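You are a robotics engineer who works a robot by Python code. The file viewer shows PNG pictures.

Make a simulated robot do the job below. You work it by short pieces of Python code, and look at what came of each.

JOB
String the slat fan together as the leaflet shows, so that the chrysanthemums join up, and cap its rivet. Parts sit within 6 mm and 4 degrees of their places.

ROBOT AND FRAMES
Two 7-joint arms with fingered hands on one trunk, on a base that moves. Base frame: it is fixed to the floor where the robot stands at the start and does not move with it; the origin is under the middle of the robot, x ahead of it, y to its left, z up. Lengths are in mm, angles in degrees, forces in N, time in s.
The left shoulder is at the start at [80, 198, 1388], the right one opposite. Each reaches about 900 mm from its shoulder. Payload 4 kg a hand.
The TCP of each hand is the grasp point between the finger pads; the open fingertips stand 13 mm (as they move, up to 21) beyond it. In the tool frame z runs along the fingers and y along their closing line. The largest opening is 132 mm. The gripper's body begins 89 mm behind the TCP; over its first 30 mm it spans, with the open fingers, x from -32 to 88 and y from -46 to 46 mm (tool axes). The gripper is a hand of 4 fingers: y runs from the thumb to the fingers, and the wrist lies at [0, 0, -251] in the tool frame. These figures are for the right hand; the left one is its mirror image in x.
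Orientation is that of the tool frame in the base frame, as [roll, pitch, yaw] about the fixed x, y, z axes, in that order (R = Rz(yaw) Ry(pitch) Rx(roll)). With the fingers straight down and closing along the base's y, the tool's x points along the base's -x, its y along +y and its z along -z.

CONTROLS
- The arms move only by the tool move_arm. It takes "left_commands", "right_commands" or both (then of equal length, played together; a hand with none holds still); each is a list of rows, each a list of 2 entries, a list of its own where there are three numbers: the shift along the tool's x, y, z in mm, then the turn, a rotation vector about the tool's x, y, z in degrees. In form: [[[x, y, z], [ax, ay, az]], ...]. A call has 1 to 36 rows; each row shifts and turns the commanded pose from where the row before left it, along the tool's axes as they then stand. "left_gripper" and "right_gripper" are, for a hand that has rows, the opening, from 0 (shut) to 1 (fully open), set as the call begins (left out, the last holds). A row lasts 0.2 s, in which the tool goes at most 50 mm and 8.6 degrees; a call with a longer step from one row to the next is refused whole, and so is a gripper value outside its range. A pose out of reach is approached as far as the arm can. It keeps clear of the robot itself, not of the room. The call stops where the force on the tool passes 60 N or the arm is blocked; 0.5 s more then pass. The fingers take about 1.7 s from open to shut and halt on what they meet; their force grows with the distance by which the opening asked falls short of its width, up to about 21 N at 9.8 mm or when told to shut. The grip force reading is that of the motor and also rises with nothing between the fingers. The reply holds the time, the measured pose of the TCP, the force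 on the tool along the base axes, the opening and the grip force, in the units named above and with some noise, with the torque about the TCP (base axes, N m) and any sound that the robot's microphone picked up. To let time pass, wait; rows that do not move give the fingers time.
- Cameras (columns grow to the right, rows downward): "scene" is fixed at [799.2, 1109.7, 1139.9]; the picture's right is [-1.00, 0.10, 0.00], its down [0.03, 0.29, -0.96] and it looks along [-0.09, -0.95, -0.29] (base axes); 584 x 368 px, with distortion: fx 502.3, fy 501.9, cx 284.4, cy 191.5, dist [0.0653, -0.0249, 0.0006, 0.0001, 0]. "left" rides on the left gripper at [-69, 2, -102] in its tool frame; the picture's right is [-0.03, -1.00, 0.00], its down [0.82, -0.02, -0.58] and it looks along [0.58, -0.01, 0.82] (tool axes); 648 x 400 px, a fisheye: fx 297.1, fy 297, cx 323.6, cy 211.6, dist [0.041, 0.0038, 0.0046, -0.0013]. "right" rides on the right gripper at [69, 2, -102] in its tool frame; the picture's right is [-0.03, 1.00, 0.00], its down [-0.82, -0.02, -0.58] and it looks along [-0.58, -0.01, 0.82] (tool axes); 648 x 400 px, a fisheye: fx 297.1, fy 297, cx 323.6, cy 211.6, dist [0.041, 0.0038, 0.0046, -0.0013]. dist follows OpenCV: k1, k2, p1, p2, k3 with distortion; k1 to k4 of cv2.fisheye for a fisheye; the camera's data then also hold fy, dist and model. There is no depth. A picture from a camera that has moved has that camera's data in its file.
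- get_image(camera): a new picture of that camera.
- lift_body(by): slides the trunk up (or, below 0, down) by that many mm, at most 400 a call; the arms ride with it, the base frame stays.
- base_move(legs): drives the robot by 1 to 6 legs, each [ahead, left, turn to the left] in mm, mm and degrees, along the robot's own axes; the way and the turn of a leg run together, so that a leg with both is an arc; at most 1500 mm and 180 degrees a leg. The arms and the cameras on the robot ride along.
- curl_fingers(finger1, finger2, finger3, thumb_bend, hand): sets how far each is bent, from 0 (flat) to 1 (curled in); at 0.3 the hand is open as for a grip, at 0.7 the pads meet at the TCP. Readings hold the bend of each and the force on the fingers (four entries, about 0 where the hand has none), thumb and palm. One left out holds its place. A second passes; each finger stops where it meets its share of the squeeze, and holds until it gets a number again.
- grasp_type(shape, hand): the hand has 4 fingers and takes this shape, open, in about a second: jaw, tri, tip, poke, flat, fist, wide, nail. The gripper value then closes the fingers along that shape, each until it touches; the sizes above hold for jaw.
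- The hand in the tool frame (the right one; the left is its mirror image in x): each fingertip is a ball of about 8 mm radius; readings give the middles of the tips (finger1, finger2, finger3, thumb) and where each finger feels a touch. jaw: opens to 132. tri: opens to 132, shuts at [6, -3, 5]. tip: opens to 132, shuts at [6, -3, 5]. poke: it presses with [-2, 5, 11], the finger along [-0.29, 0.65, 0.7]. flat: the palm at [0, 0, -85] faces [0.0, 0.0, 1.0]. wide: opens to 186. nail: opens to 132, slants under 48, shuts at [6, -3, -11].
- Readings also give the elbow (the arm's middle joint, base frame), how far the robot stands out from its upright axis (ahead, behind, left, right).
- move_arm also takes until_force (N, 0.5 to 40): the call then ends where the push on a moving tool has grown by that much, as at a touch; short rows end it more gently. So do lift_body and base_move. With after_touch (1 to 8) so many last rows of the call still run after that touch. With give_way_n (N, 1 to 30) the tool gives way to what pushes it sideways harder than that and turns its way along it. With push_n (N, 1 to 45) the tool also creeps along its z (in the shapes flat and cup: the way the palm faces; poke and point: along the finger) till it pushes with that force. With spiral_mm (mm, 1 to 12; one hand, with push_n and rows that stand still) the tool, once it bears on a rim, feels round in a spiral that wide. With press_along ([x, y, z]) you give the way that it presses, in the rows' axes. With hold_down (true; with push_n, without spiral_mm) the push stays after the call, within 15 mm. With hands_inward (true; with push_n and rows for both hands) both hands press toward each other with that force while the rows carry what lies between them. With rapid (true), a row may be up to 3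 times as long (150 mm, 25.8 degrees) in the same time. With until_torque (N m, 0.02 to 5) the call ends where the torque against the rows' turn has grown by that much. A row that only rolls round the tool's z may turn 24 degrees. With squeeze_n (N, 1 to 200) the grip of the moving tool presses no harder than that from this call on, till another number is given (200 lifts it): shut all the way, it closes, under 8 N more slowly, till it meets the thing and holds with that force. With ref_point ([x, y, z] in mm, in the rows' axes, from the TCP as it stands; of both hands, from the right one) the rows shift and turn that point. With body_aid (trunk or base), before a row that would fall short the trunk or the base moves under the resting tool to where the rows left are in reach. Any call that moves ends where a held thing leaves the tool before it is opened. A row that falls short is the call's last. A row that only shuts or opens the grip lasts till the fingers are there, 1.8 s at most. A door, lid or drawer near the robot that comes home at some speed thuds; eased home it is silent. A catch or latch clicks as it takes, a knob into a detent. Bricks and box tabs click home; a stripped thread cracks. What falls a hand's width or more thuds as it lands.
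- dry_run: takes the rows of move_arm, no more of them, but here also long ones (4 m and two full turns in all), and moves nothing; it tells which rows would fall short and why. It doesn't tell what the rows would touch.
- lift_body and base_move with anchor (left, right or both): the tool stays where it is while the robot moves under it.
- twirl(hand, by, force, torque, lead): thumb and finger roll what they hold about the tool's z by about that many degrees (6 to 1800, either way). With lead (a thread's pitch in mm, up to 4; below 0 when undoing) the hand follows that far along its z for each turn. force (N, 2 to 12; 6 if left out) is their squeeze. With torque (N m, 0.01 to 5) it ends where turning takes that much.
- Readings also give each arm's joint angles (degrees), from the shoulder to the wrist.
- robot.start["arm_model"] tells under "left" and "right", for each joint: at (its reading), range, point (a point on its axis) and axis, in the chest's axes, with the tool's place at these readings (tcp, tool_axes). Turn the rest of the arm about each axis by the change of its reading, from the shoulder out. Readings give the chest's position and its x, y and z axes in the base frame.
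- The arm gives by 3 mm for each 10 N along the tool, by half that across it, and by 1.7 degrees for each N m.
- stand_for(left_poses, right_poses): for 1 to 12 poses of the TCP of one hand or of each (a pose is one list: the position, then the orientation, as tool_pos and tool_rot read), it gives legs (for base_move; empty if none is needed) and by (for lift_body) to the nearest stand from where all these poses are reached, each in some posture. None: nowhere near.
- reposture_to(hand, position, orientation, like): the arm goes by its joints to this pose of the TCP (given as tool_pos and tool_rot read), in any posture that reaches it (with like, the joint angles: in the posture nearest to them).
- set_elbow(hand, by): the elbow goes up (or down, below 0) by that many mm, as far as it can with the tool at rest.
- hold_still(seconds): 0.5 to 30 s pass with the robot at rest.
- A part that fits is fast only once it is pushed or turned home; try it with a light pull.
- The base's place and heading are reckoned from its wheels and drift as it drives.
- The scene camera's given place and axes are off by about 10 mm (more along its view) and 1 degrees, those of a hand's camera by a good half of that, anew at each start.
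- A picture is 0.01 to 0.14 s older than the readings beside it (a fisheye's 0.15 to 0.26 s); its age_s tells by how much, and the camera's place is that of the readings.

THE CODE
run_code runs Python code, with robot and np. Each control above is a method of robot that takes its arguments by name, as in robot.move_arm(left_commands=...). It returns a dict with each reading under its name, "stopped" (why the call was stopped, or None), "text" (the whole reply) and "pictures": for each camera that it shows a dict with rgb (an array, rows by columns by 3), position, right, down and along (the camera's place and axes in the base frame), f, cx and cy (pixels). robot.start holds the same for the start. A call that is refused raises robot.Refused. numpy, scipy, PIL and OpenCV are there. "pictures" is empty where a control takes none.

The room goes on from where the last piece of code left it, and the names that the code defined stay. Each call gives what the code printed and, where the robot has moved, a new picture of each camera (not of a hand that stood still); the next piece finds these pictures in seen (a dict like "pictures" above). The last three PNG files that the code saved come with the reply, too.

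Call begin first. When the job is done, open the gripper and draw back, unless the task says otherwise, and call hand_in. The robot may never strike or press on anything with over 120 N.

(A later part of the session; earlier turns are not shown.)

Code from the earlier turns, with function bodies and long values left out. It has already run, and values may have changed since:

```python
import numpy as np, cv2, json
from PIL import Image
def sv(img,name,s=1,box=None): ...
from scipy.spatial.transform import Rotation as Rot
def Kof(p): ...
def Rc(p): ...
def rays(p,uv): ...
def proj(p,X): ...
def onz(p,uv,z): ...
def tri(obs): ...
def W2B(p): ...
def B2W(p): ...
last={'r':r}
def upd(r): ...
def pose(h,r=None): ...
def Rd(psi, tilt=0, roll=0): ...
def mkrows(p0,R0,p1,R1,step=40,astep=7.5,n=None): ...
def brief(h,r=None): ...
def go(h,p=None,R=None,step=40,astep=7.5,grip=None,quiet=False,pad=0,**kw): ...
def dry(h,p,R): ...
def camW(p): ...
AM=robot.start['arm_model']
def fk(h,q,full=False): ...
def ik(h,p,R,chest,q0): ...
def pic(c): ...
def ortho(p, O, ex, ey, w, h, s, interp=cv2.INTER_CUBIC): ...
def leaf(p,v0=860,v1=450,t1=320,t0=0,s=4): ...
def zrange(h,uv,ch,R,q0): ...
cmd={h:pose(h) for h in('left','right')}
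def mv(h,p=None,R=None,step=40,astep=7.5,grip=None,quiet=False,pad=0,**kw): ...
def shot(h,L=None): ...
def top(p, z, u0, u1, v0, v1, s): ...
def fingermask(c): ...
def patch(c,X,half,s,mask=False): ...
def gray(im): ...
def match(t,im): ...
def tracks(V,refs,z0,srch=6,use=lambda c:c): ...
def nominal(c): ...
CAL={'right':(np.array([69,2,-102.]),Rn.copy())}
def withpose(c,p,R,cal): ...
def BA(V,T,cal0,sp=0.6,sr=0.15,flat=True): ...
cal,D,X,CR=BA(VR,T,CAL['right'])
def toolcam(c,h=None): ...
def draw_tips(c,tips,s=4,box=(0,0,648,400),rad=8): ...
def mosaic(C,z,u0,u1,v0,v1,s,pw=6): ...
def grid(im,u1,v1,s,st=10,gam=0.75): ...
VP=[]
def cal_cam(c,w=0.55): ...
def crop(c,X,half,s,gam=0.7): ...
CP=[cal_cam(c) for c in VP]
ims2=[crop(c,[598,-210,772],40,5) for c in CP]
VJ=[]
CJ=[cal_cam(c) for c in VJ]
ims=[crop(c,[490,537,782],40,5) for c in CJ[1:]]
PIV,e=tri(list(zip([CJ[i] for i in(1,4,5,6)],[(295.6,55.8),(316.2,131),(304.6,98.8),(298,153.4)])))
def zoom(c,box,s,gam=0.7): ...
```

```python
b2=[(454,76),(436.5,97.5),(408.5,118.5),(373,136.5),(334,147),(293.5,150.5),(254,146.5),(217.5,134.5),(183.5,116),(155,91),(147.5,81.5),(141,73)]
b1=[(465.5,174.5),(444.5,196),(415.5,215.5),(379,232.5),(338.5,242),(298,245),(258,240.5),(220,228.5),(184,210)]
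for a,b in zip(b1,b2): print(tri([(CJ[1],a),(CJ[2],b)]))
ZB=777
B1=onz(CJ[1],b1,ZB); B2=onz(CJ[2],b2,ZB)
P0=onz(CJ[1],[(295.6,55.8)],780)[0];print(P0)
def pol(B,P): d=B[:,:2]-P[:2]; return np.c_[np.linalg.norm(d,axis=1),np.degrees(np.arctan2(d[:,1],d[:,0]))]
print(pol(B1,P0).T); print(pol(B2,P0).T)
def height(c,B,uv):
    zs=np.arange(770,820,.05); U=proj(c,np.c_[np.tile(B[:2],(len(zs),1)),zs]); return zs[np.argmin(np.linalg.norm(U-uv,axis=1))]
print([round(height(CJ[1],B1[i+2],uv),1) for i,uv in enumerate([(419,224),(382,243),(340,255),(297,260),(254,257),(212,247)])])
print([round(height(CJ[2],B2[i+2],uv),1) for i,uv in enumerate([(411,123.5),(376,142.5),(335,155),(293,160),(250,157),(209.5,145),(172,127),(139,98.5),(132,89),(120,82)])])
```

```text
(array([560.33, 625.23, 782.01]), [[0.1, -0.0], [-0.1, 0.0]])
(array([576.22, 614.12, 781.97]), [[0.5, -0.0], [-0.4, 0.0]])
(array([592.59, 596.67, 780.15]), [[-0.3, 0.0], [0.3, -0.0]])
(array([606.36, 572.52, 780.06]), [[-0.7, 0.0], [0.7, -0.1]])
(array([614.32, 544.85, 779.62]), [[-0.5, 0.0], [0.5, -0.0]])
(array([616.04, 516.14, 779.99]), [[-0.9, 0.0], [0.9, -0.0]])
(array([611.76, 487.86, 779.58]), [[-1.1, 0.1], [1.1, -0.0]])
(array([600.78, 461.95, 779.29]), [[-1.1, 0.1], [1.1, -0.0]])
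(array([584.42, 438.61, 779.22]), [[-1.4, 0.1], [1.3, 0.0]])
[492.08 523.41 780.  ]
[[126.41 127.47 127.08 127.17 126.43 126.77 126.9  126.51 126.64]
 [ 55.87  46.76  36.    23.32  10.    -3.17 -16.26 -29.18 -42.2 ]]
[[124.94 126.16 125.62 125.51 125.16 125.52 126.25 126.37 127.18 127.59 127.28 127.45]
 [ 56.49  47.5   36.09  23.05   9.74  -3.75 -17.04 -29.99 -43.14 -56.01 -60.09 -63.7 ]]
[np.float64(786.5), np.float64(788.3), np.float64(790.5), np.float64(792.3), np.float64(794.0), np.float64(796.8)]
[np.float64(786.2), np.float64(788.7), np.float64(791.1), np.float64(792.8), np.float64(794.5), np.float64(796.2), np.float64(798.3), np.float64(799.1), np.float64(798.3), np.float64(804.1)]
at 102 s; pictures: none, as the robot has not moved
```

```python
mv('right',[520,300,880],Rd(180))
mv('right',[528,-212,860],Rd(180))
ims=[]
for sh in('tri','nail','tip'):
    r=upd(robot.grasp_type(shape=sh,hand='right')); print(sh,r['right_opening'],r['right_fingertips'])
    for g in(0.15,0.04):
        r=mv('right',grip=g,pad=3,quiet=True); print(g,r['right_opening'],r['right_fingertips'],r['right_bend'])
    c=shot('right'); ims.append(draw_tips(c,r['right_fingertips'],2,(180,60,480,380)))
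Image.fromarray(np.hstack(ims)).save('a.png')
```

```text
right t=104 p [523.46 298.45 879.7 ] err [ 3.46 -1.55 -0.3   0.1  -0.   -0.2 ] F [-0.69  0.2  -0.1 ] op 130.9 gf 0.1 stop None chest 1315.6
right t=107 p [ 526.17 -212.13  858.  ] err [-1.83 -0.13 -2.    0.1  -0.   -0.3 ] F [0.61 0.4  0.9 ] op 130.9 gf 0.1 stop None chest 1314.9
tri 130.9 [[17.9, 73.9, 5.5], [-18.6, 74.5, 5.1], [-18.2, -73.8, 5.0], [17.9, -73.9, 4.9]]
0.15 20.3 [[18.2, 17.8, 4.9], [-18.3, 17.3, 4.8], [-17.7, -18.2, 4.8], [18.6, -17.7, 4.6]] [0.64, 0.64, 0.64, 0.64]
0.04 4.2 [[17.8, 10.1, 5.0], [-18.0, 9.4, 5.0], [-17.7, -10.5, 3.9], [18.5, -10.3, 5.3]] [0.69, 0.69, 0.68, 0.69]
nail 125.1 [[18.2, 72.2, 6.2], [-17.6, 73.7, 6.2], [-17.7, -72.1, 6.3], [18.5, -73.4, 5.0]]
0.15 20.5 [[17.6, 18.1, -11.0], [-17.8, 17.8, -11.3], [-17.5, -17.7, -10.8], [17.9, -18.5, -10.8]] [0.7, 0.7, 0.7, 0.54]
0.04 4.9 [[18.3, 9.8, -10.6], [-17.9, 9.8, -10.6], [-17.6, -9.6, -11.3], [18.0, -11.0, -10.8]] [0.74, 0.74, 0.74, 0.59]
tip 124.5 [[17.7, 73.3, 5.9], [-17.8, 72.5, 5.6], [-18.2, -73.1, 6.6], [18.1, -70.9, 6.0]]
0.15 18.9 [[17.7, 17.0, 4.9], [-18.1, 18.4, 4.3], [-18.1, -17.4, 5.5], [17.3, -18.3, 4.3]] [0.64, 0.64, 0.64, 0.64]
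0.04 4.3 [[17.6, 10.0, 5.0], [-17.6, 10.4, 5.0], [-18.0, -10.0, 4.6], [17.5, -9.9, 5.5]] [0.69, 0.68, 0.69, 0.69]
at 124 s; pictures: scene, right, a.png
```

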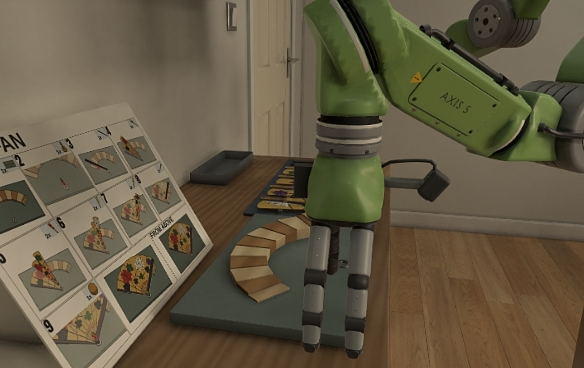

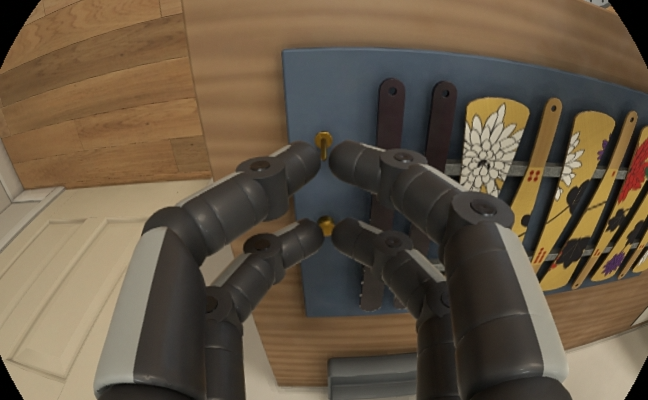

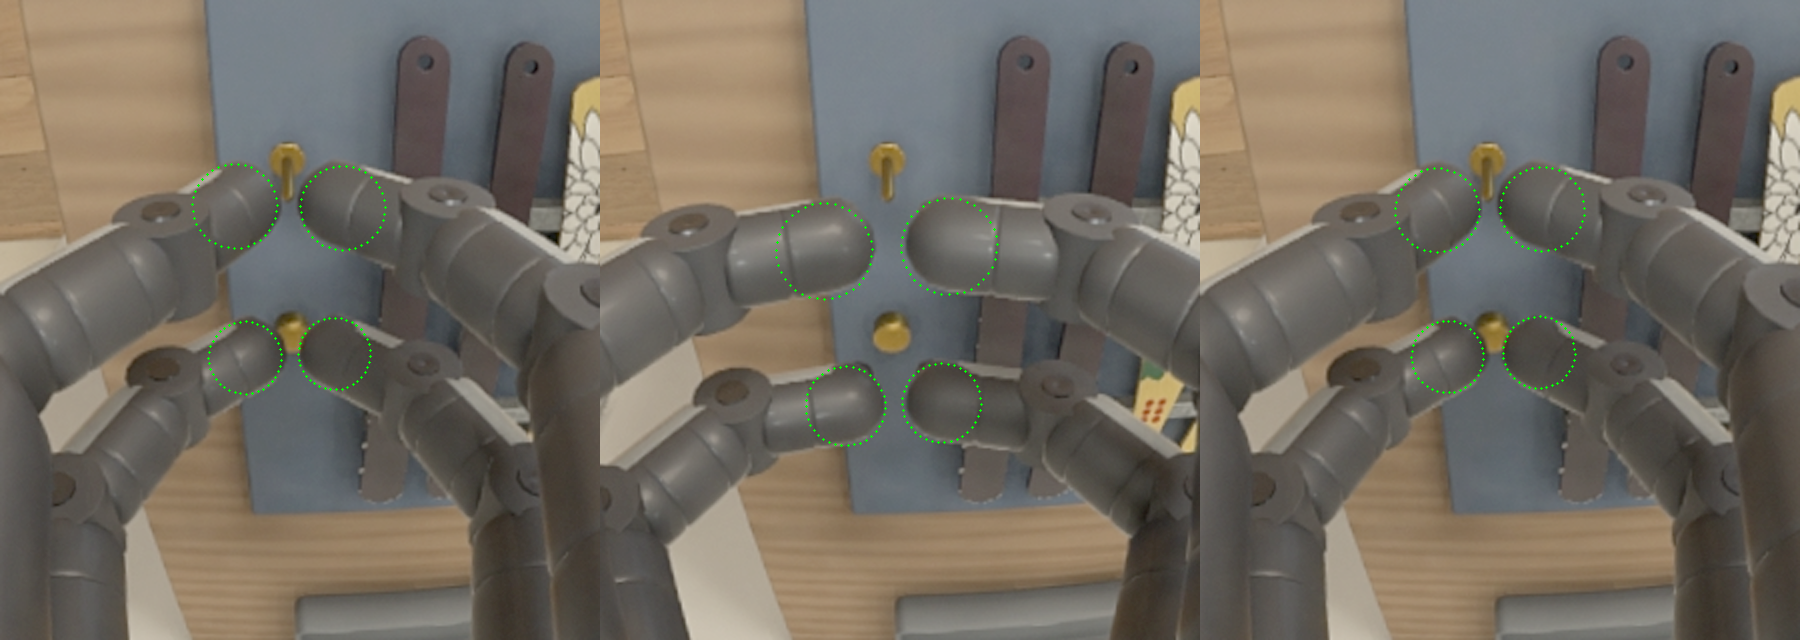

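```python
CAL['right']=(cal[0]+[0,0,-0.8],cal[1]); print(CAL['right'][0])
r=upd(robot.grasp_type(shape='jaw',hand='right'))
mv('right',[549.5,-212.6,830],Rd(180),grip=0.15,pad=6)
mv('right',[549.5,-212.6,796],Rd(180),step=12,pad=2)
c=shot('right'); q=cal_cam(c)
def tooltop(c,z,x0,x1,y0,y1,s,gam=0.7,st=5):
    # plane z in tool frame; picture up=+x, right=+y (as the right camera sees it)
    q=toolcam(c); im=ortho(q,[x1,y0,z],[0,1,0],[-1,0,0],y1-y0,x1-x0,s)
    im=(255*(im/255.)**gam).astype(np.uint8).copy()
    for x in range(int(np.ceil(x0/st))*st,int(x1),st):
        k=int(round((x1-x)*s)); cv2.line(im,(0,k),(6,k),(0,255,255),1)
        if x%(2*st)==0 or s>=10: cv2.putText(im,str(x),(8,k+4),0,0.35,(0,255,255),1)
    for y in range(int(np.ceil(y0/st))*st,int(y1),st):
        k=int(round((y-y0)*s)); cv2.line(im,(k,0),(k,6),(0,255,255),1)
        if y%(2*st)==0 or s>=10: cv2.putText(im,str(y),(k-8,18),0,0.35,(0,255,255),1)
    return im
zt=q['position'][2]+CAL['right'][0][2]
print('tcp z',zt)
Image.fromarray(np.hstack([tooltop(c,zt-771.2,-2,38,-25,25,12),tooltop(c,zt-802,-2,38,-25,25,12)])).save('a.png')
```

```text
[ 67.26   0.06 -97.11]
right t=128 p [ 546.97 -210.57  827.6 ] err [-2.53  2.03 -2.4   0.1  -0.   -0.3 ] F [ 0.18 -0.57 -0.2 ] op 21.5 gf 0.1 stop None chest 1308.4
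right t=129 p [ 546.66 -212.24  794.2 ] err [-2.84  0.36 -1.8   0.1  -0.   -0.3 ] F [-0.41 -0.03  0.5 ] op 19.8 gf 0.1 stop None chest 1301.9
tcp z 795.0099487624844
at 129 s; pictures: scene, right, a.png
```

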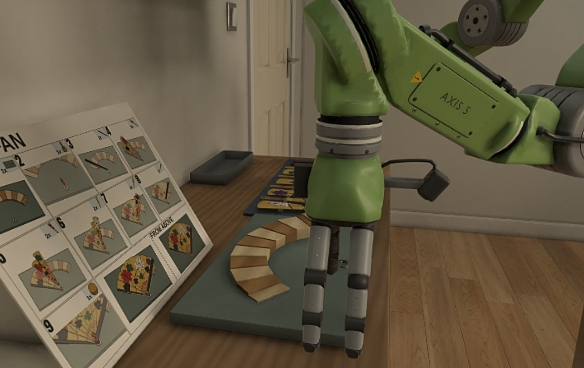

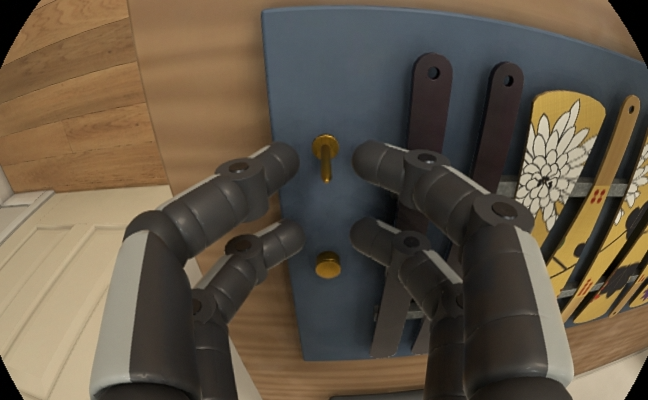

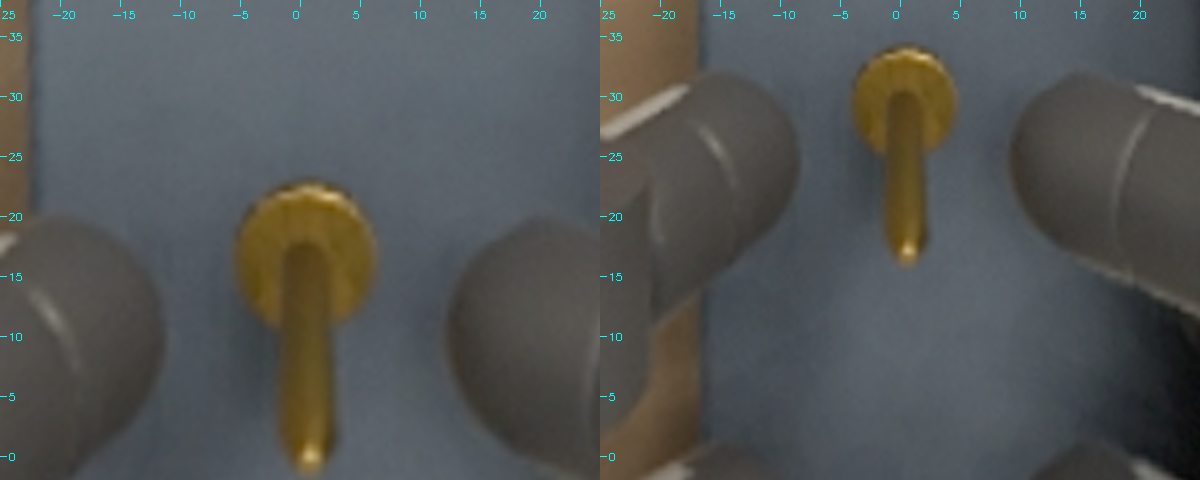

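```python
def rel(h,d,**kw):
    return mv(h,cmd[h][0]+np.array(d,float),**kw)
def relt(h,d,**kw):
    return mv(h,cmd[h][0]+cmd[h][1]@np.array(d,float),**kw)
relt('right',[-1.6,0,0],pad=2)
c0=shot('right')
r=mv('right',grip=0,squeeze_n=7,pad=6); print(r['right_fingertips'],r['right_finger forces'])
c1=shot('right')
rel('right',[0,0,40],step=10,pad=2); print(last['r']['right_finger forces'])
c2=shot('right')
Image.fromarray(np.hstack([tooltop(c,24,-2,38,-20,20,12) for c in(c0,c1,c2)])).save('a.png')
```

```text
right t=130 p [ 549.48 -212.19  793.5 ] err [-1.62  0.41 -2.5   0.1  -0.   -0.2 ] F [0.38 0.12 1.4 ] op 19.8 gf 0.0 stop None chest 1301.9
right t=132 p [ 549.38 -212.22  793.4 ] err [-1.72  0.38 -2.6   0.1  -0.   -0.3 ] F [0.98 0.21 0.8 ] op 0.0 gf 3.0 stop None chest 1301.9
[[18.5, 8.4, 6.0], [-18.2, 5.4, 4.6], [-18.1, -6.2, 4.6], [18.6, -5.6, 5.7]] [4.0, 0.0, 0.0, 0.0, 4.1, 0.1]
right t=133 p [ 549.43 -213.36  835.2 ] err [-1.67 -0.76 -0.8  -0.   -0.1  -0.3 ] F [-0.1  -0.35 -0.6 ] op 0.0 gf 2.8 stop None chest 1297.0
[3.9, 0.0, 0.1, 0.1, 3.8, 0.0]
at 133 s; pictures: scene, right, a.png
```

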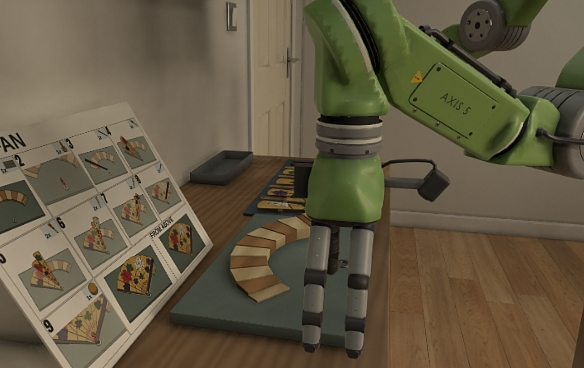

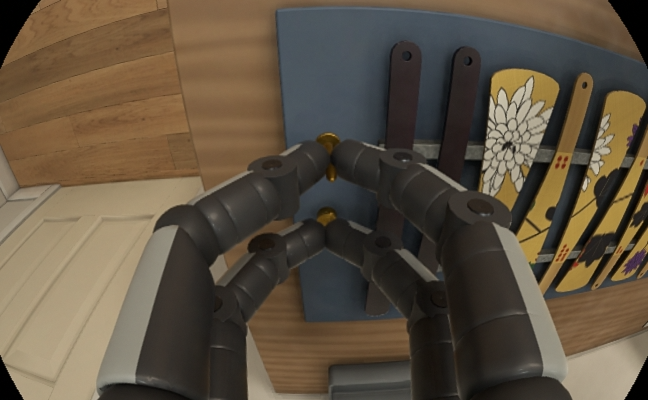

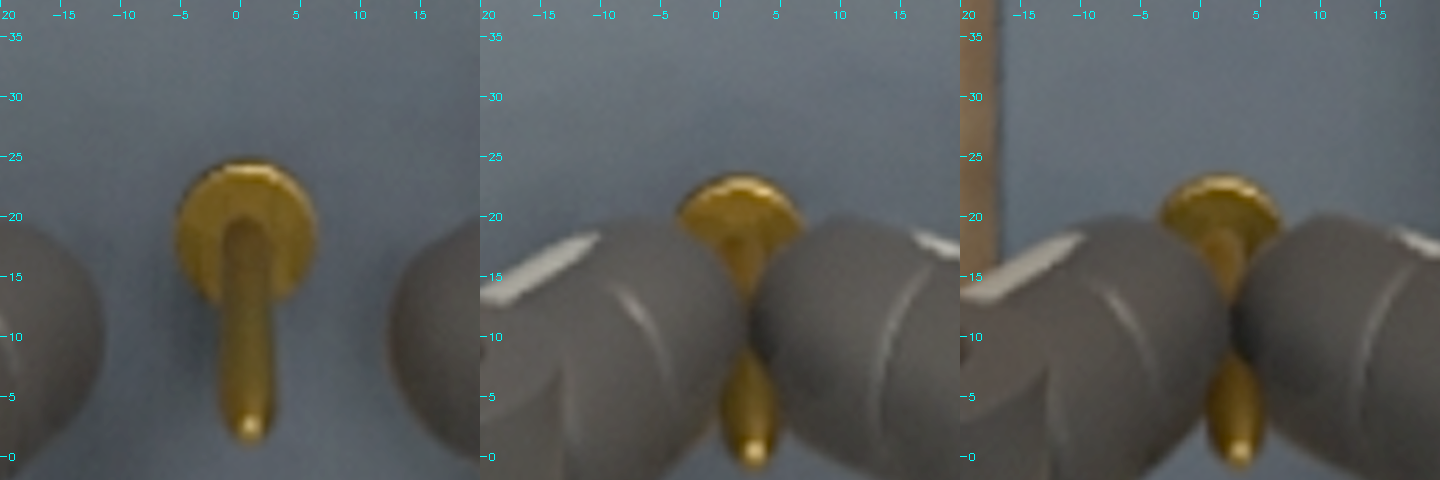

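```python
rel('right',[0,0,35],step=20,quiet=True)
mv('right',[509,521.5,870],Rd(180),step=35)
mv('right',[509,521.5,815],Rd(180),step=15,pad=3)
c=shot('right'); zt=cal_cam(c)['position'][2]+CAL['right'][0][2]; print(zt,last['r']['right_finger forces'])
Image.fromarray(np.hstack([tooltop(c,24,-2,42,-22,22,14),tooltop(c,zt-781.5,-2,42,-22,22,14)])).save('a.png')
```

```text
right t=139 p [511.78 523.13 871.  ] err [ 2.78  1.63  1.    0.   -0.   -0.3 ] F [-0.08  0.92  1.1 ] op 0.0 gf 7.4 stop None chest 1311.4
right t=141 p [509.39 522.38 816.4 ] err [ 0.39  0.88  1.4   0.   -0.   -0.3 ] F [ 0.   0.  -0.1] op 0.0 gf 6.6 stop None chest 1306.4
815.77 [0.0, 0.0, 0.0, 0.0, 0.0, 0.1]
at 141 s; pictures: scene, right, a.png
```

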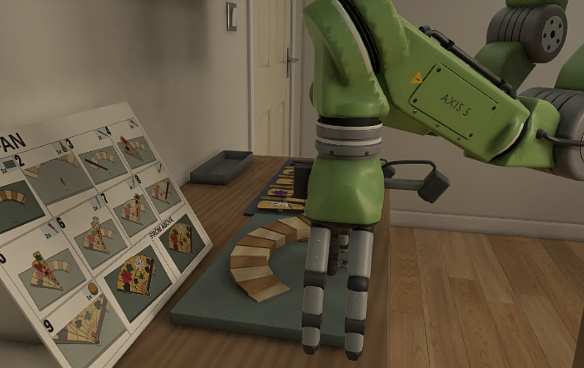

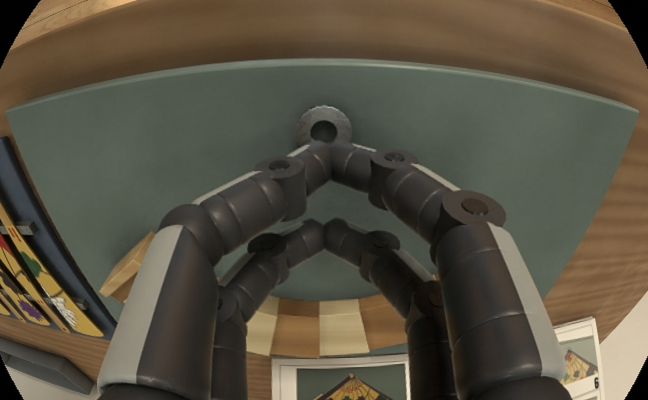

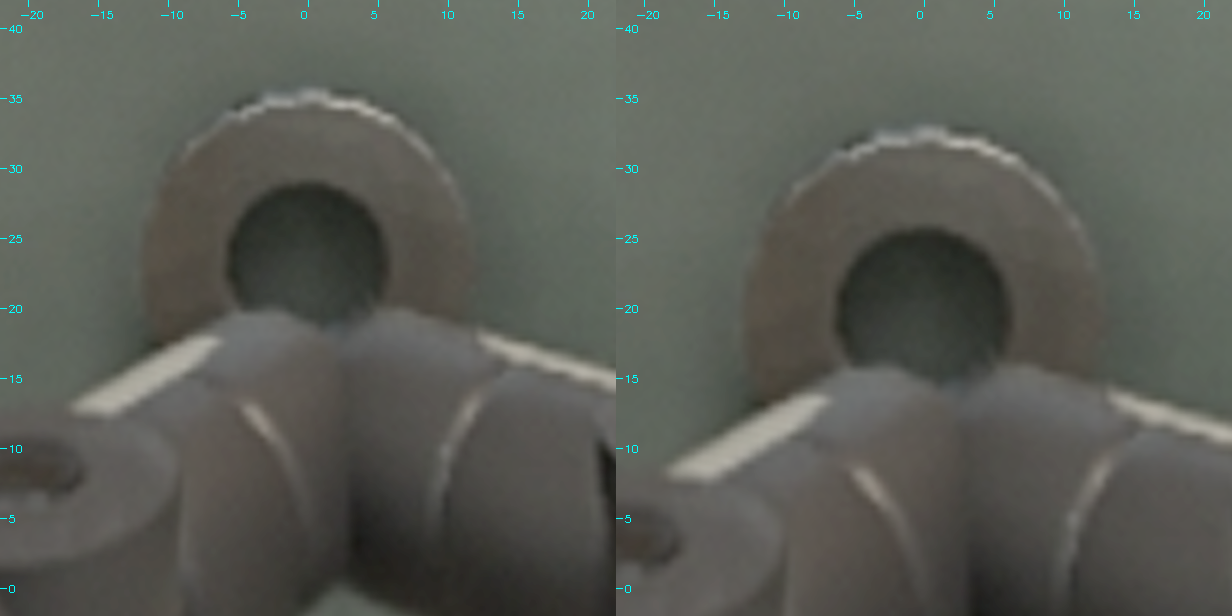

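```python
print(last['r']['text'])
mv('right',[520,400,900],Rd(180),grip=1)
VS=[]
for v in(250,50,-170):
    mv('right',[540,v,900],Rd(180),pad=2); shot('right',VS)
Image.fromarray(zoom(VS[0],(0,0,648,400),2)).save('a.png')
Image.fromarray(zoom(VS[1],(0,0,648,400),2)).save('b.png')
Image.fromarray(zoom(VS[2],(0,0,648,400),2)).save('c.png')
```

```text
time: 140.9
left_tool_pos: [699.9, 650.8, 888.6]
left_tool_rot: [179.9, 0.0, -17.9]
left_wrist_force: [-0.4, 0.8, 0.0]
left_mean force: [-0.08, 0.19, 0.04]
left_torque: [-0.03, 0.01, 0.0]
left_opening: 131.6
left_gripper_force: 0.1
left_shape: jaw
left_bend: [0.3, 0.3, 0.3, 0.3]
left_finger forces: [0.1, 0.0, 0.0, 0.0, 0.1, 0.1]
left_fingertips: [[-17.3, 73.5, 4.6], [18.2, 74.5, 4.2], [18.3, -74.3, 5.4], [-18.3, -73.3, 4.8]]
left_joint angles: [38.5, -15.2, 53.6, 78.6, 109.8, 159.7, -18.9]
left_elbow: [424.9, 549.7, 1035.2]
right_tool_pos: [643.5, 343.9, 816.4]
right_tool_rot: [180.0, 0.0, 162.1]
right_wrist_force: [0.0, 0.0, -0.1]
right_mean force: [0.22, -0.12, -0.46]
right_torque: [0.01, 0.0, 0.02]
right_opening: 0.0
right_gripper_force: 6.6
right_shape: jaw
right_bend: [0.71, 0.72, 0.71, 0.7]
right_finger forces: [0.0, 0.0, 0.0, 0.0, 0.0, 0.1]
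right_fingertips: [[17.9, 6.0, 3.9], [-17.8, 3.9, 4.9], [-18.1, -6.2, 4.6], [18.0, -2.8, 4.9]]
right_joint angles: [-43.7, 12.1, 22.4, 70.7, 131.1, 132.8, 85.0]
right_elbow: [368.8, 209.3, 1024.7]
right joints allow a turn about the tool's z of: [90.0, -270.0]
trunk travel left (down, up): [-713.0, 127.0]
robot x, y, heading: [208.3, 352.6, -17.7]
stands out: [470.0, 275.0, 517.0, 292.0]
chest position: [210.5, 353.7, 1306.4]
chest axes: [[0.9526, -0.3041, -0.0016], [0.3041, 0.9526, -0.0014], [0.002, 0.0008, 1.0]]
right t=142 p [520.82 401.37 900.7 ] err [ 0.82  1.37  0.7   0.4  -0.   -0.4 ] F [-0.51 -0.37  0.7 ] op 131.8 gf 0.1 stop None chest 1312.4
right t=144 p [541.22 249.42 901.8 ] err [ 1.22 -0.58  1.8   0.1  -0.   -0.2 ] F [0.61 0.4  0.7 ] op 131.5 gf 0.1 stop None chest 1312.4
right t=145 p [540.28  50.95 900.9 ] err [ 0.28  0.95  0.9   0.2  -0.   -0.2 ] F [-0.64 -0.62  0.6 ] op 131.5 gf 0.1 stop None chest 1312.4
right t=148 p [ 540.43 -171.1   902.  ] err [ 0.43 -1.1   2.    0.1  -0.   -0.3 ] F [ 0.54  0.28 -0.3 ] op 131.5 gf 0.1 stop None chest 1312.7
at 148 s; pictures: scene, right, a.png, b.png, c.png
```

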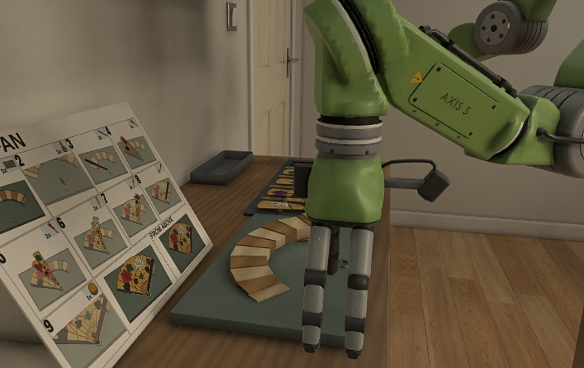

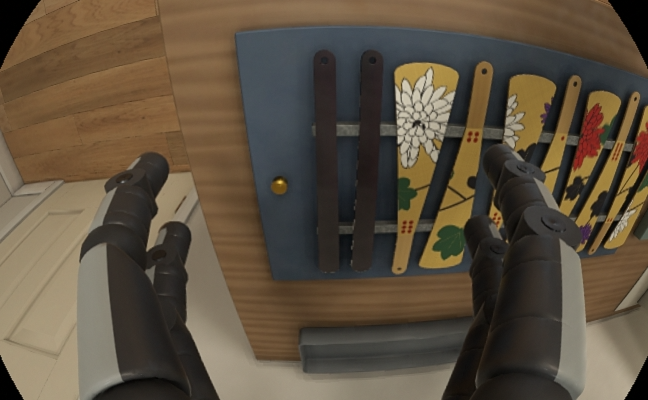

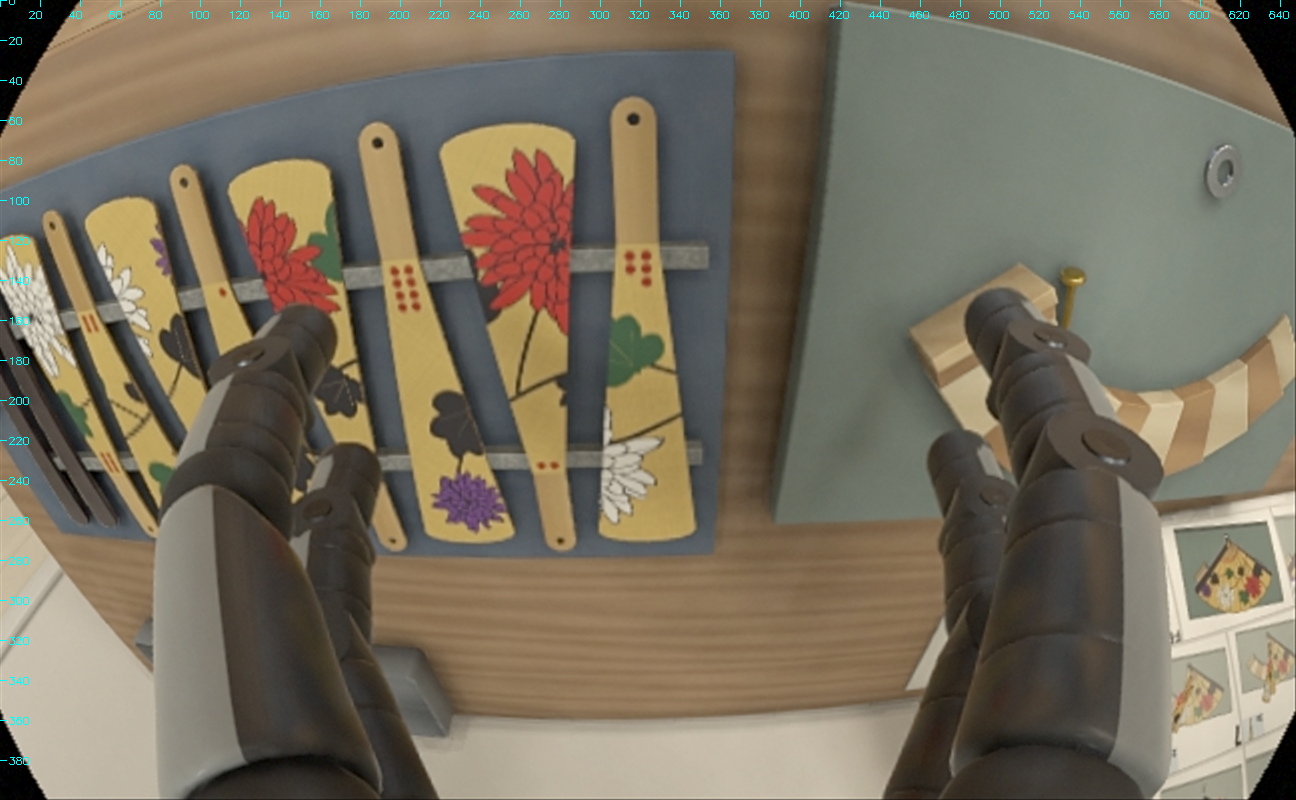

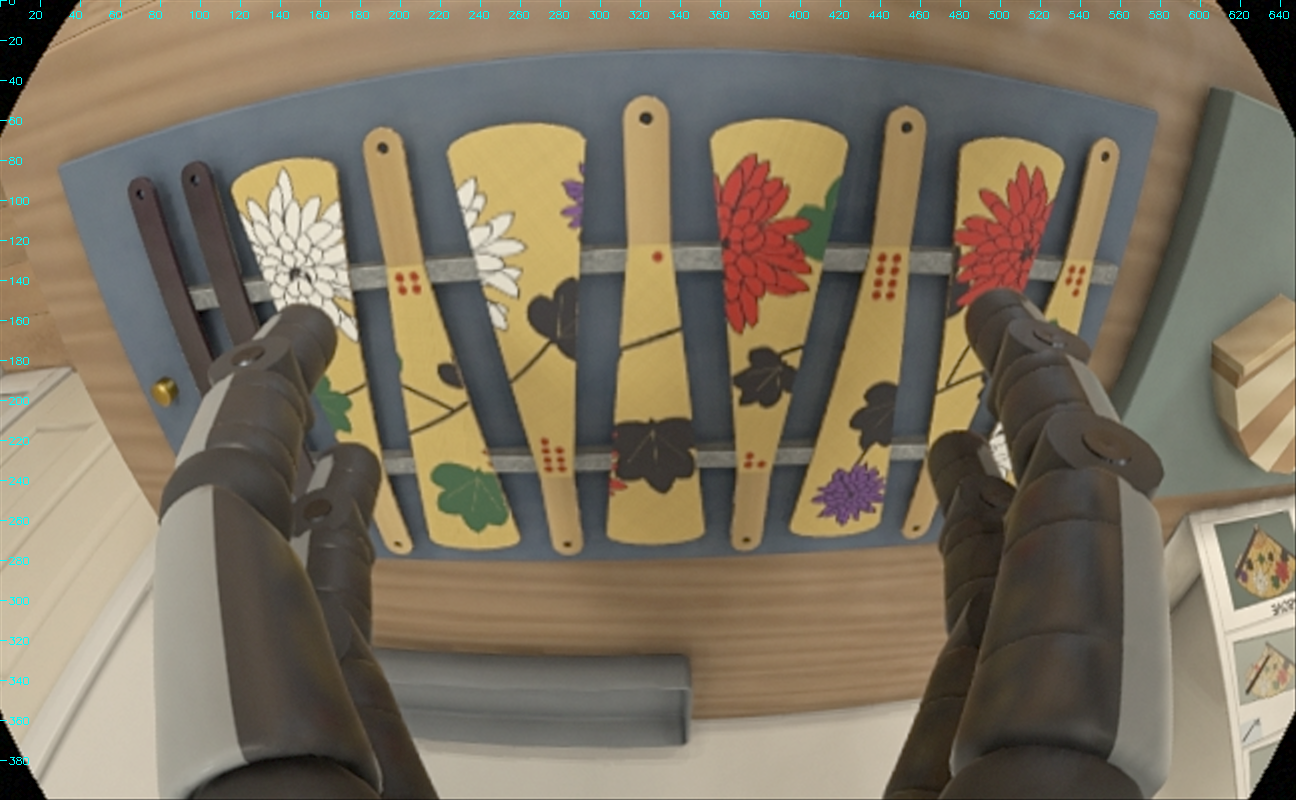

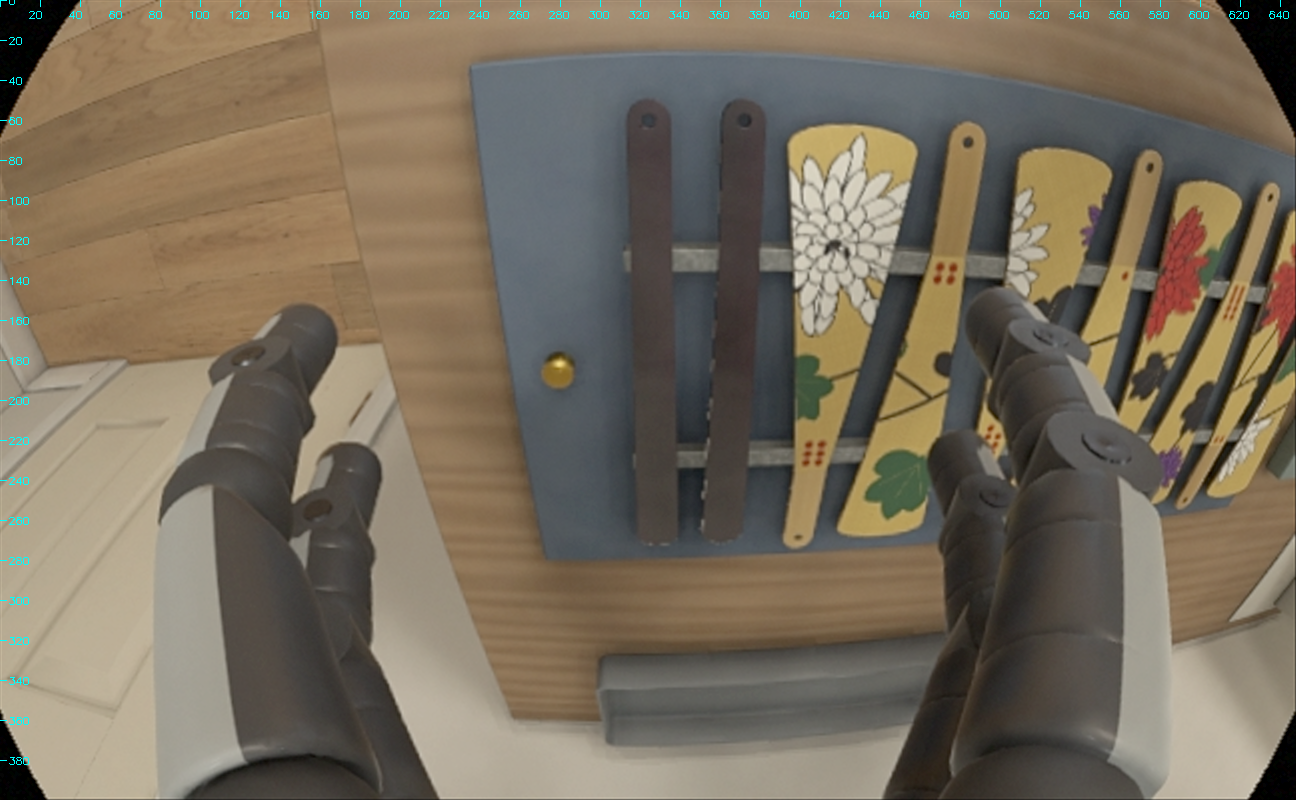

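```python
print(onz(cal_cam(VS[0]),[(537,138),(533,164)],783))
mv('right',[540,300,890],Rd(180))
VS=[]
for p,psi in (([590,450,850],180),([555,480,850],130)):
    mv('right',p,Rd(psi),pad=2); shot('right',VS)
CS=[cal_cam(c) for c in VS]
Image.fromarray(np.hstack([grid(top(c,783,510,620,400,500,7),620,500,7) for c in CS])).save('a.png')
```

```text
[[550.5  439.55 783.  ]
 [576.47 444.24 783.  ]]
right t=152 p [542.03 300.77 891.5 ] err [ 2.03  0.77  1.5   0.1  -0.   -0.2 ] F [-0.25  0.45  0.5 ] op 131.5 gf 0.1 stop None chest 1313.5
right t=153 p [590.24 451.4  851.9 ] err [ 0.24  1.4   1.9   0.1  -0.   -0.3 ] F [-0.06  0.19  0.3 ] op 131.5 gf 0.0 stop None chest 1313.5
right t=155 p [555.07 479.9  853.  ] err [ 0.07 -0.1   3.   -0.14  0.01 -0.2 ] F [0.15 1.52 0.4 ] op 131.5 gf 0.0 stop None chest 1307.0
at 155 s; pictures: scene, right, a.png
```

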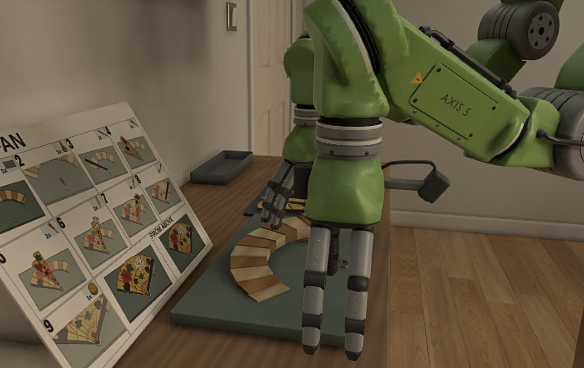

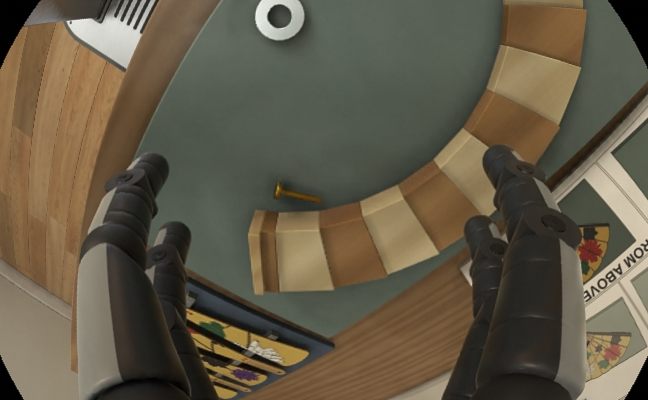

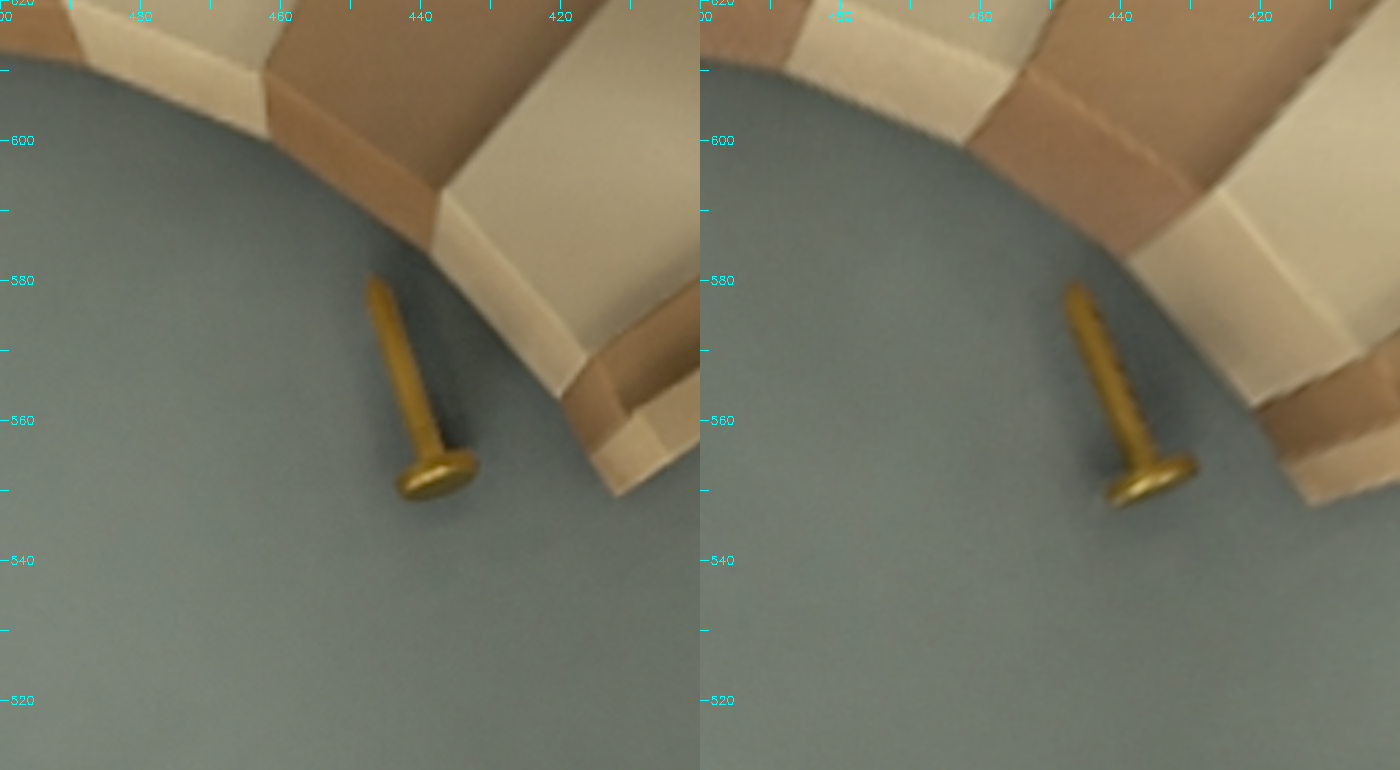

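```python
def Rh(phi,pitch=0):  # fingers level, pointing along phi; tool x up
    return Rd(phi,90+pitch)
print(Rh(45))
rng=np.random.default_rng(0)
def ikm(h,p,R,ch,n=12):
    rg=np.array(AM[h]['range']); out=[]
    for i in range(n):
        q,e=ik(h,p,R,np.array(ch,float),rng.uniform(rg[:,0]*.6,rg[:,1]*.6))
        if e<0.5: out.append(np.round(q))
    return out
for phi in(0,30,45,60,90):
    o=ikm('right',[492,523,820],Rh(phi),[94,399,1305],6); print(phi,o[:3])
r=upd(robot.grasp_type(shape='poke',hand='right')); print(r['right_fingertips'],r['right_bend'],r['right_joint angles'])
```

```text
[[ 0.    0.71  0.71]
 [ 0.   -0.71  0.71]
 [ 1.    0.   -0.  ]]
0 [array([ 102.,  -63.,   -1.,   63., -137.,  109.,   54.]), array([ -78.,   -5.,   23.,   46.,  -67.,  -95., -124.]), array([ -78.,   -8.,   35.,   33.,  -67.,  -96., -120.])]
30 [array([ -63.,  -16.,    4.,   79., -109.,  -46., -130.]), array([ -63.,   -3.,  -23.,   93., -109.,  -45., -131.]), array([ -63.,  -21.,   13.,   73., -110.,  -46., -128.])]
45 [array([-46., -21.,   8.,  79.,  -6.,  28.,  82.]), array([-46., -32.,  34.,  60.,  -7.,  33.,  81.]), array([-46., -18.,   2.,  83.,  -6.,  27.,  82.])]
60 [array([-28., -16.,   3.,  80., 134., -45., -27.]), array([-28., -37.,  60.,  31., -61.,  55., 111.]), array([-28., -27.,  29.,  62., 138., -47., -31.])]
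90 [array([-12.,   8.,  -9.,  68., 123., -94.,   5.]), array([ -12.,   -9.,   54.,    5., -111.,   97.,  110.]), array([ -12.,  -10.,   44.,   22., -112.,   96.,  116.])]
[[18.3, 8.3, -32.4], [-18.0, 9.5, -30.4], [-18.6, -9.1, -29.2], [1.5, -0.4, 5.9]] [0.81, 0.8, 0.8, 0.31] [-36.1, 18.0, 15.4, 78.1, 122.3, 145.0, 118.3]
at 157 s; pictures: scene, right
```

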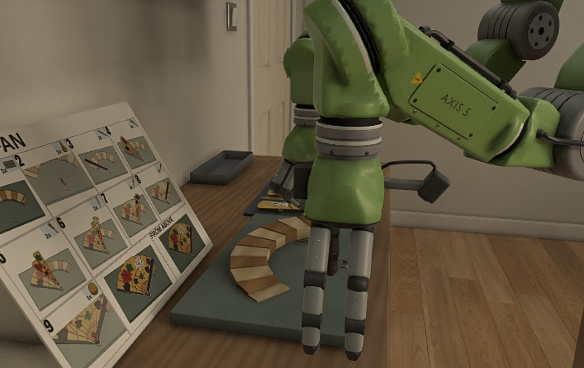

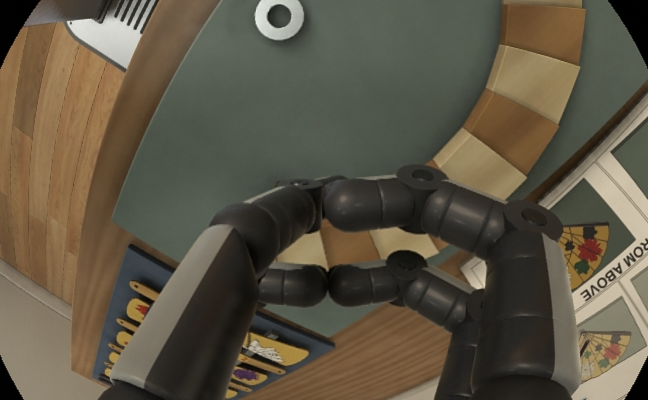

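```python
r=upd(robot.grasp_type(shape='jaw',hand='right'))
r=upd(robot.curl_fingers(finger1=0.62,finger2=0.0,finger3=0.0,thumb_bend=0.0,hand='right')); print(r['right_fingertips'],r['right_bend'])
mv('left',[330,830,900],Rd(0))
mv('right',[540,520,860],Rd(221),pad=2)
print(last['r']['right_fingertips'],last['r']['right_bend'])
```

```text
[[17.7, 57.3, 9.1], [-18.0, 90.1, -3.3], [-18.7, -89.4, -3.0], [18.3, -94.7, -8.1]] [0.4, 0.15, 0.15, 0.03]
left t=160 p [327.92 830.53 901.9 ] err [-2.08  0.53  1.9  -0.   -0.2  -0.3 ] F [-0.06  0.19 -0.4 ] op 131.6 gf 0.0 stop None chest 1305.8
right t=163 p [539.67 520.86 862.  ] err [-0.33  0.86  2.    0.01  0.14  0.4 ] F [ 0.45  0.56 -0.5 ] op 105.9 gf 0.0 stop None chest 1305.8
[[18.2, 21.9, 5.8], [-18.7, 102.4, -12.9], [-18.2, -103.9, -12.5], [17.1, -98.2, -10.1]] [0.61, 0.01, 0.0, 0.0]
at 163 s; pictures: scene, right, left
```

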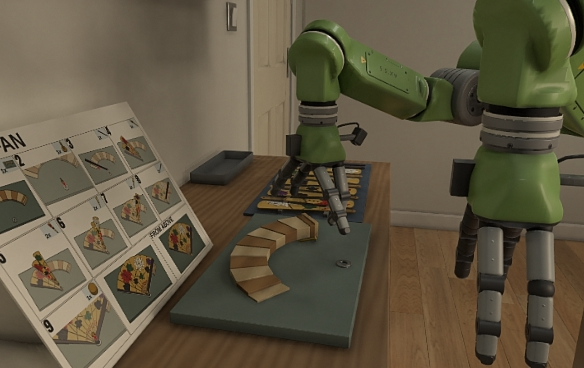

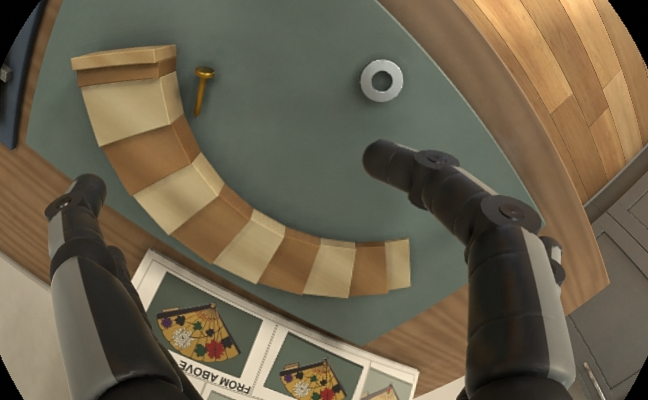

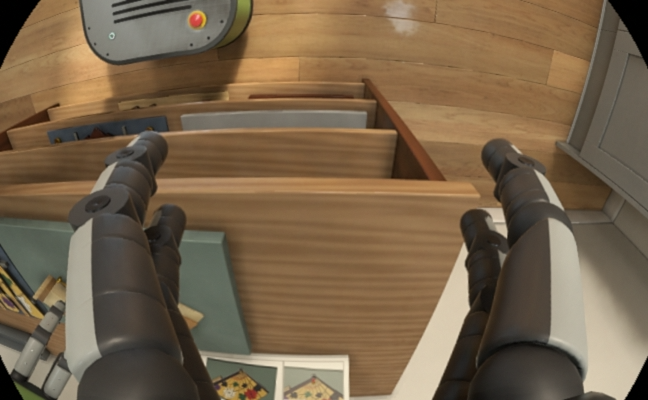

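```python
Rp=Rd(221,-8,8); f1=np.array([18.0,21.7,5.4])
def at(h,X,pt,R=None,**kw):
    R=cmd[h][1] if R is None else R
    return mv(h,np.array(X,float)-R@np.array(pt,float),R,**kw)
def where(h,pt,meas=True):
    p,R=pose(h) if meas else cmd[h]; return p+R@np.array(pt,float)
at('right',[545,480,797],f1,Rp,step=25,pad=2)
c_a=shot('right'); print(where('right',f1))
r=at('right',[545,480,782],f1,Rp,step=1.0,until_force=2)
print(where('right',f1),r['right_fingertips'],r['right_finger forces'])
r=upd(robot.hold_still(seconds=0.6)); print(where('right',f1),r['right_mean force'],r['right_finger forces'])
c_b=shot('right')
rel('right',[0,0,12],pad=2); print(where('right',f1))
```

```text
right t=165 p [570.91 477.27 811.4 ] err [-0.27  1.99  3.61  0.07  0.06  0.01] F [ 1.14  0.36 -0.1 ] op 105.9 gf 0.0 stop None chest 1298.4
[544.72 482.   800.64]
cmd reset []
right t=168 p [574.51 474.84 801.  ] err [ 3.34 -0.44  8.21  0.01  0.14 -0.09] F [ 0.1   0.03 -0.4 ] op 104.1 gf 0.0 stop stopped in row 13 (right hand): the force on the tool changed by as much as was asked; the commanded pose now lies on the row's line, as far along as the tool got chest 1298.3
[548.32 479.6  790.27] [[18.0, 19.8, 5.0], [-18.7, 102.4, -12.9], [-18.2, -103.9, -12.5], [17.1, -98.2, -10.1]] [0.0, 0.0, 0.0, 0.0, 0.0, 0.0]
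[548.39 479.7  790.34] [0.08, -0.02, 0.17] [0.1, 0.1, 0.0, 0.0, 0.1, 0.0]
right t=169 p [572.64 476.45 812.2 ] err [-1.87  1.61 -0.8   0.07 -0.08  0.1 ] F [-0.03  0.1   0.  ] op 104.1 gf 0.0 stop None chest 1290.7
[546.45 481.18 801.44]
at 169 s; pictures: scene, right
```

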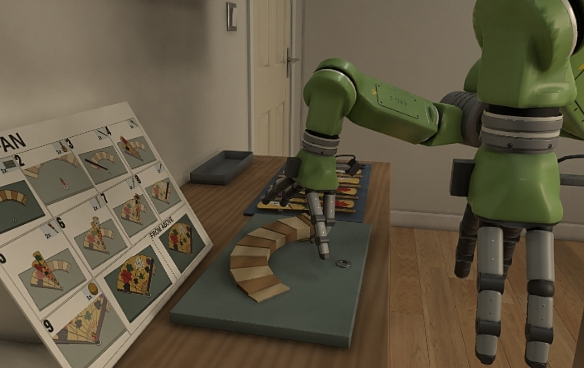

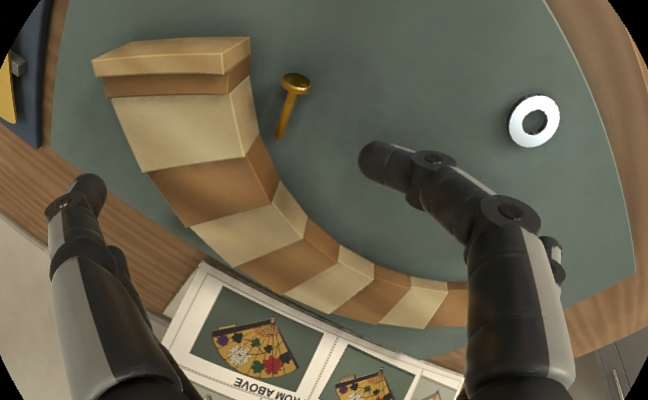

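```python
ZB=780.3
_mv=mv
def mv(h,*a,**kw):
    r=_mv(h,*a,**kw); pm,Rm=pose(h); p,R=cmd[h]
    if np.linalg.norm(B2W(r[h+'_wrist_force']))<3:
        cmd[h]=(p+0.3*(pm-p),Rot.from_rotvec(0.2*Rot.from_matrix(Rm@R.T).as_rotvec()).as_matrix()@R)
    return r
f1=np.array([18.0,20,5.2])
at('right',[558,440,812],f1,Rp,step=15,pad=3)
c=shot('right'); q=cal_cam(c); print(where('right',f1),last['r']['right_fingertips'])
Image.fromarray(np.hstack([grid(top(q,ZB,520,610,400,490,8),610,490,8),grid(top(q,ZB+6,520,610,400,490,8),610,490,8)])).save('a.png')
```

```text
right t=170 p [581.78 437.39 823.1 ] err [-1.36  0.82  0.74  0.07  0.06  0.01] F [-0.43  0.7   0.  ] op 104.1 gf 0.0 stop None chest 1290.7
[556.63 440.83 812.77] [[18.0, 19.8, 5.0], [-18.7, 102.4, -12.9], [-18.2, -103.9, -12.5], [17.1, -98.2, -10.1]]
at 171 s; pictures: scene, right, a.png
```

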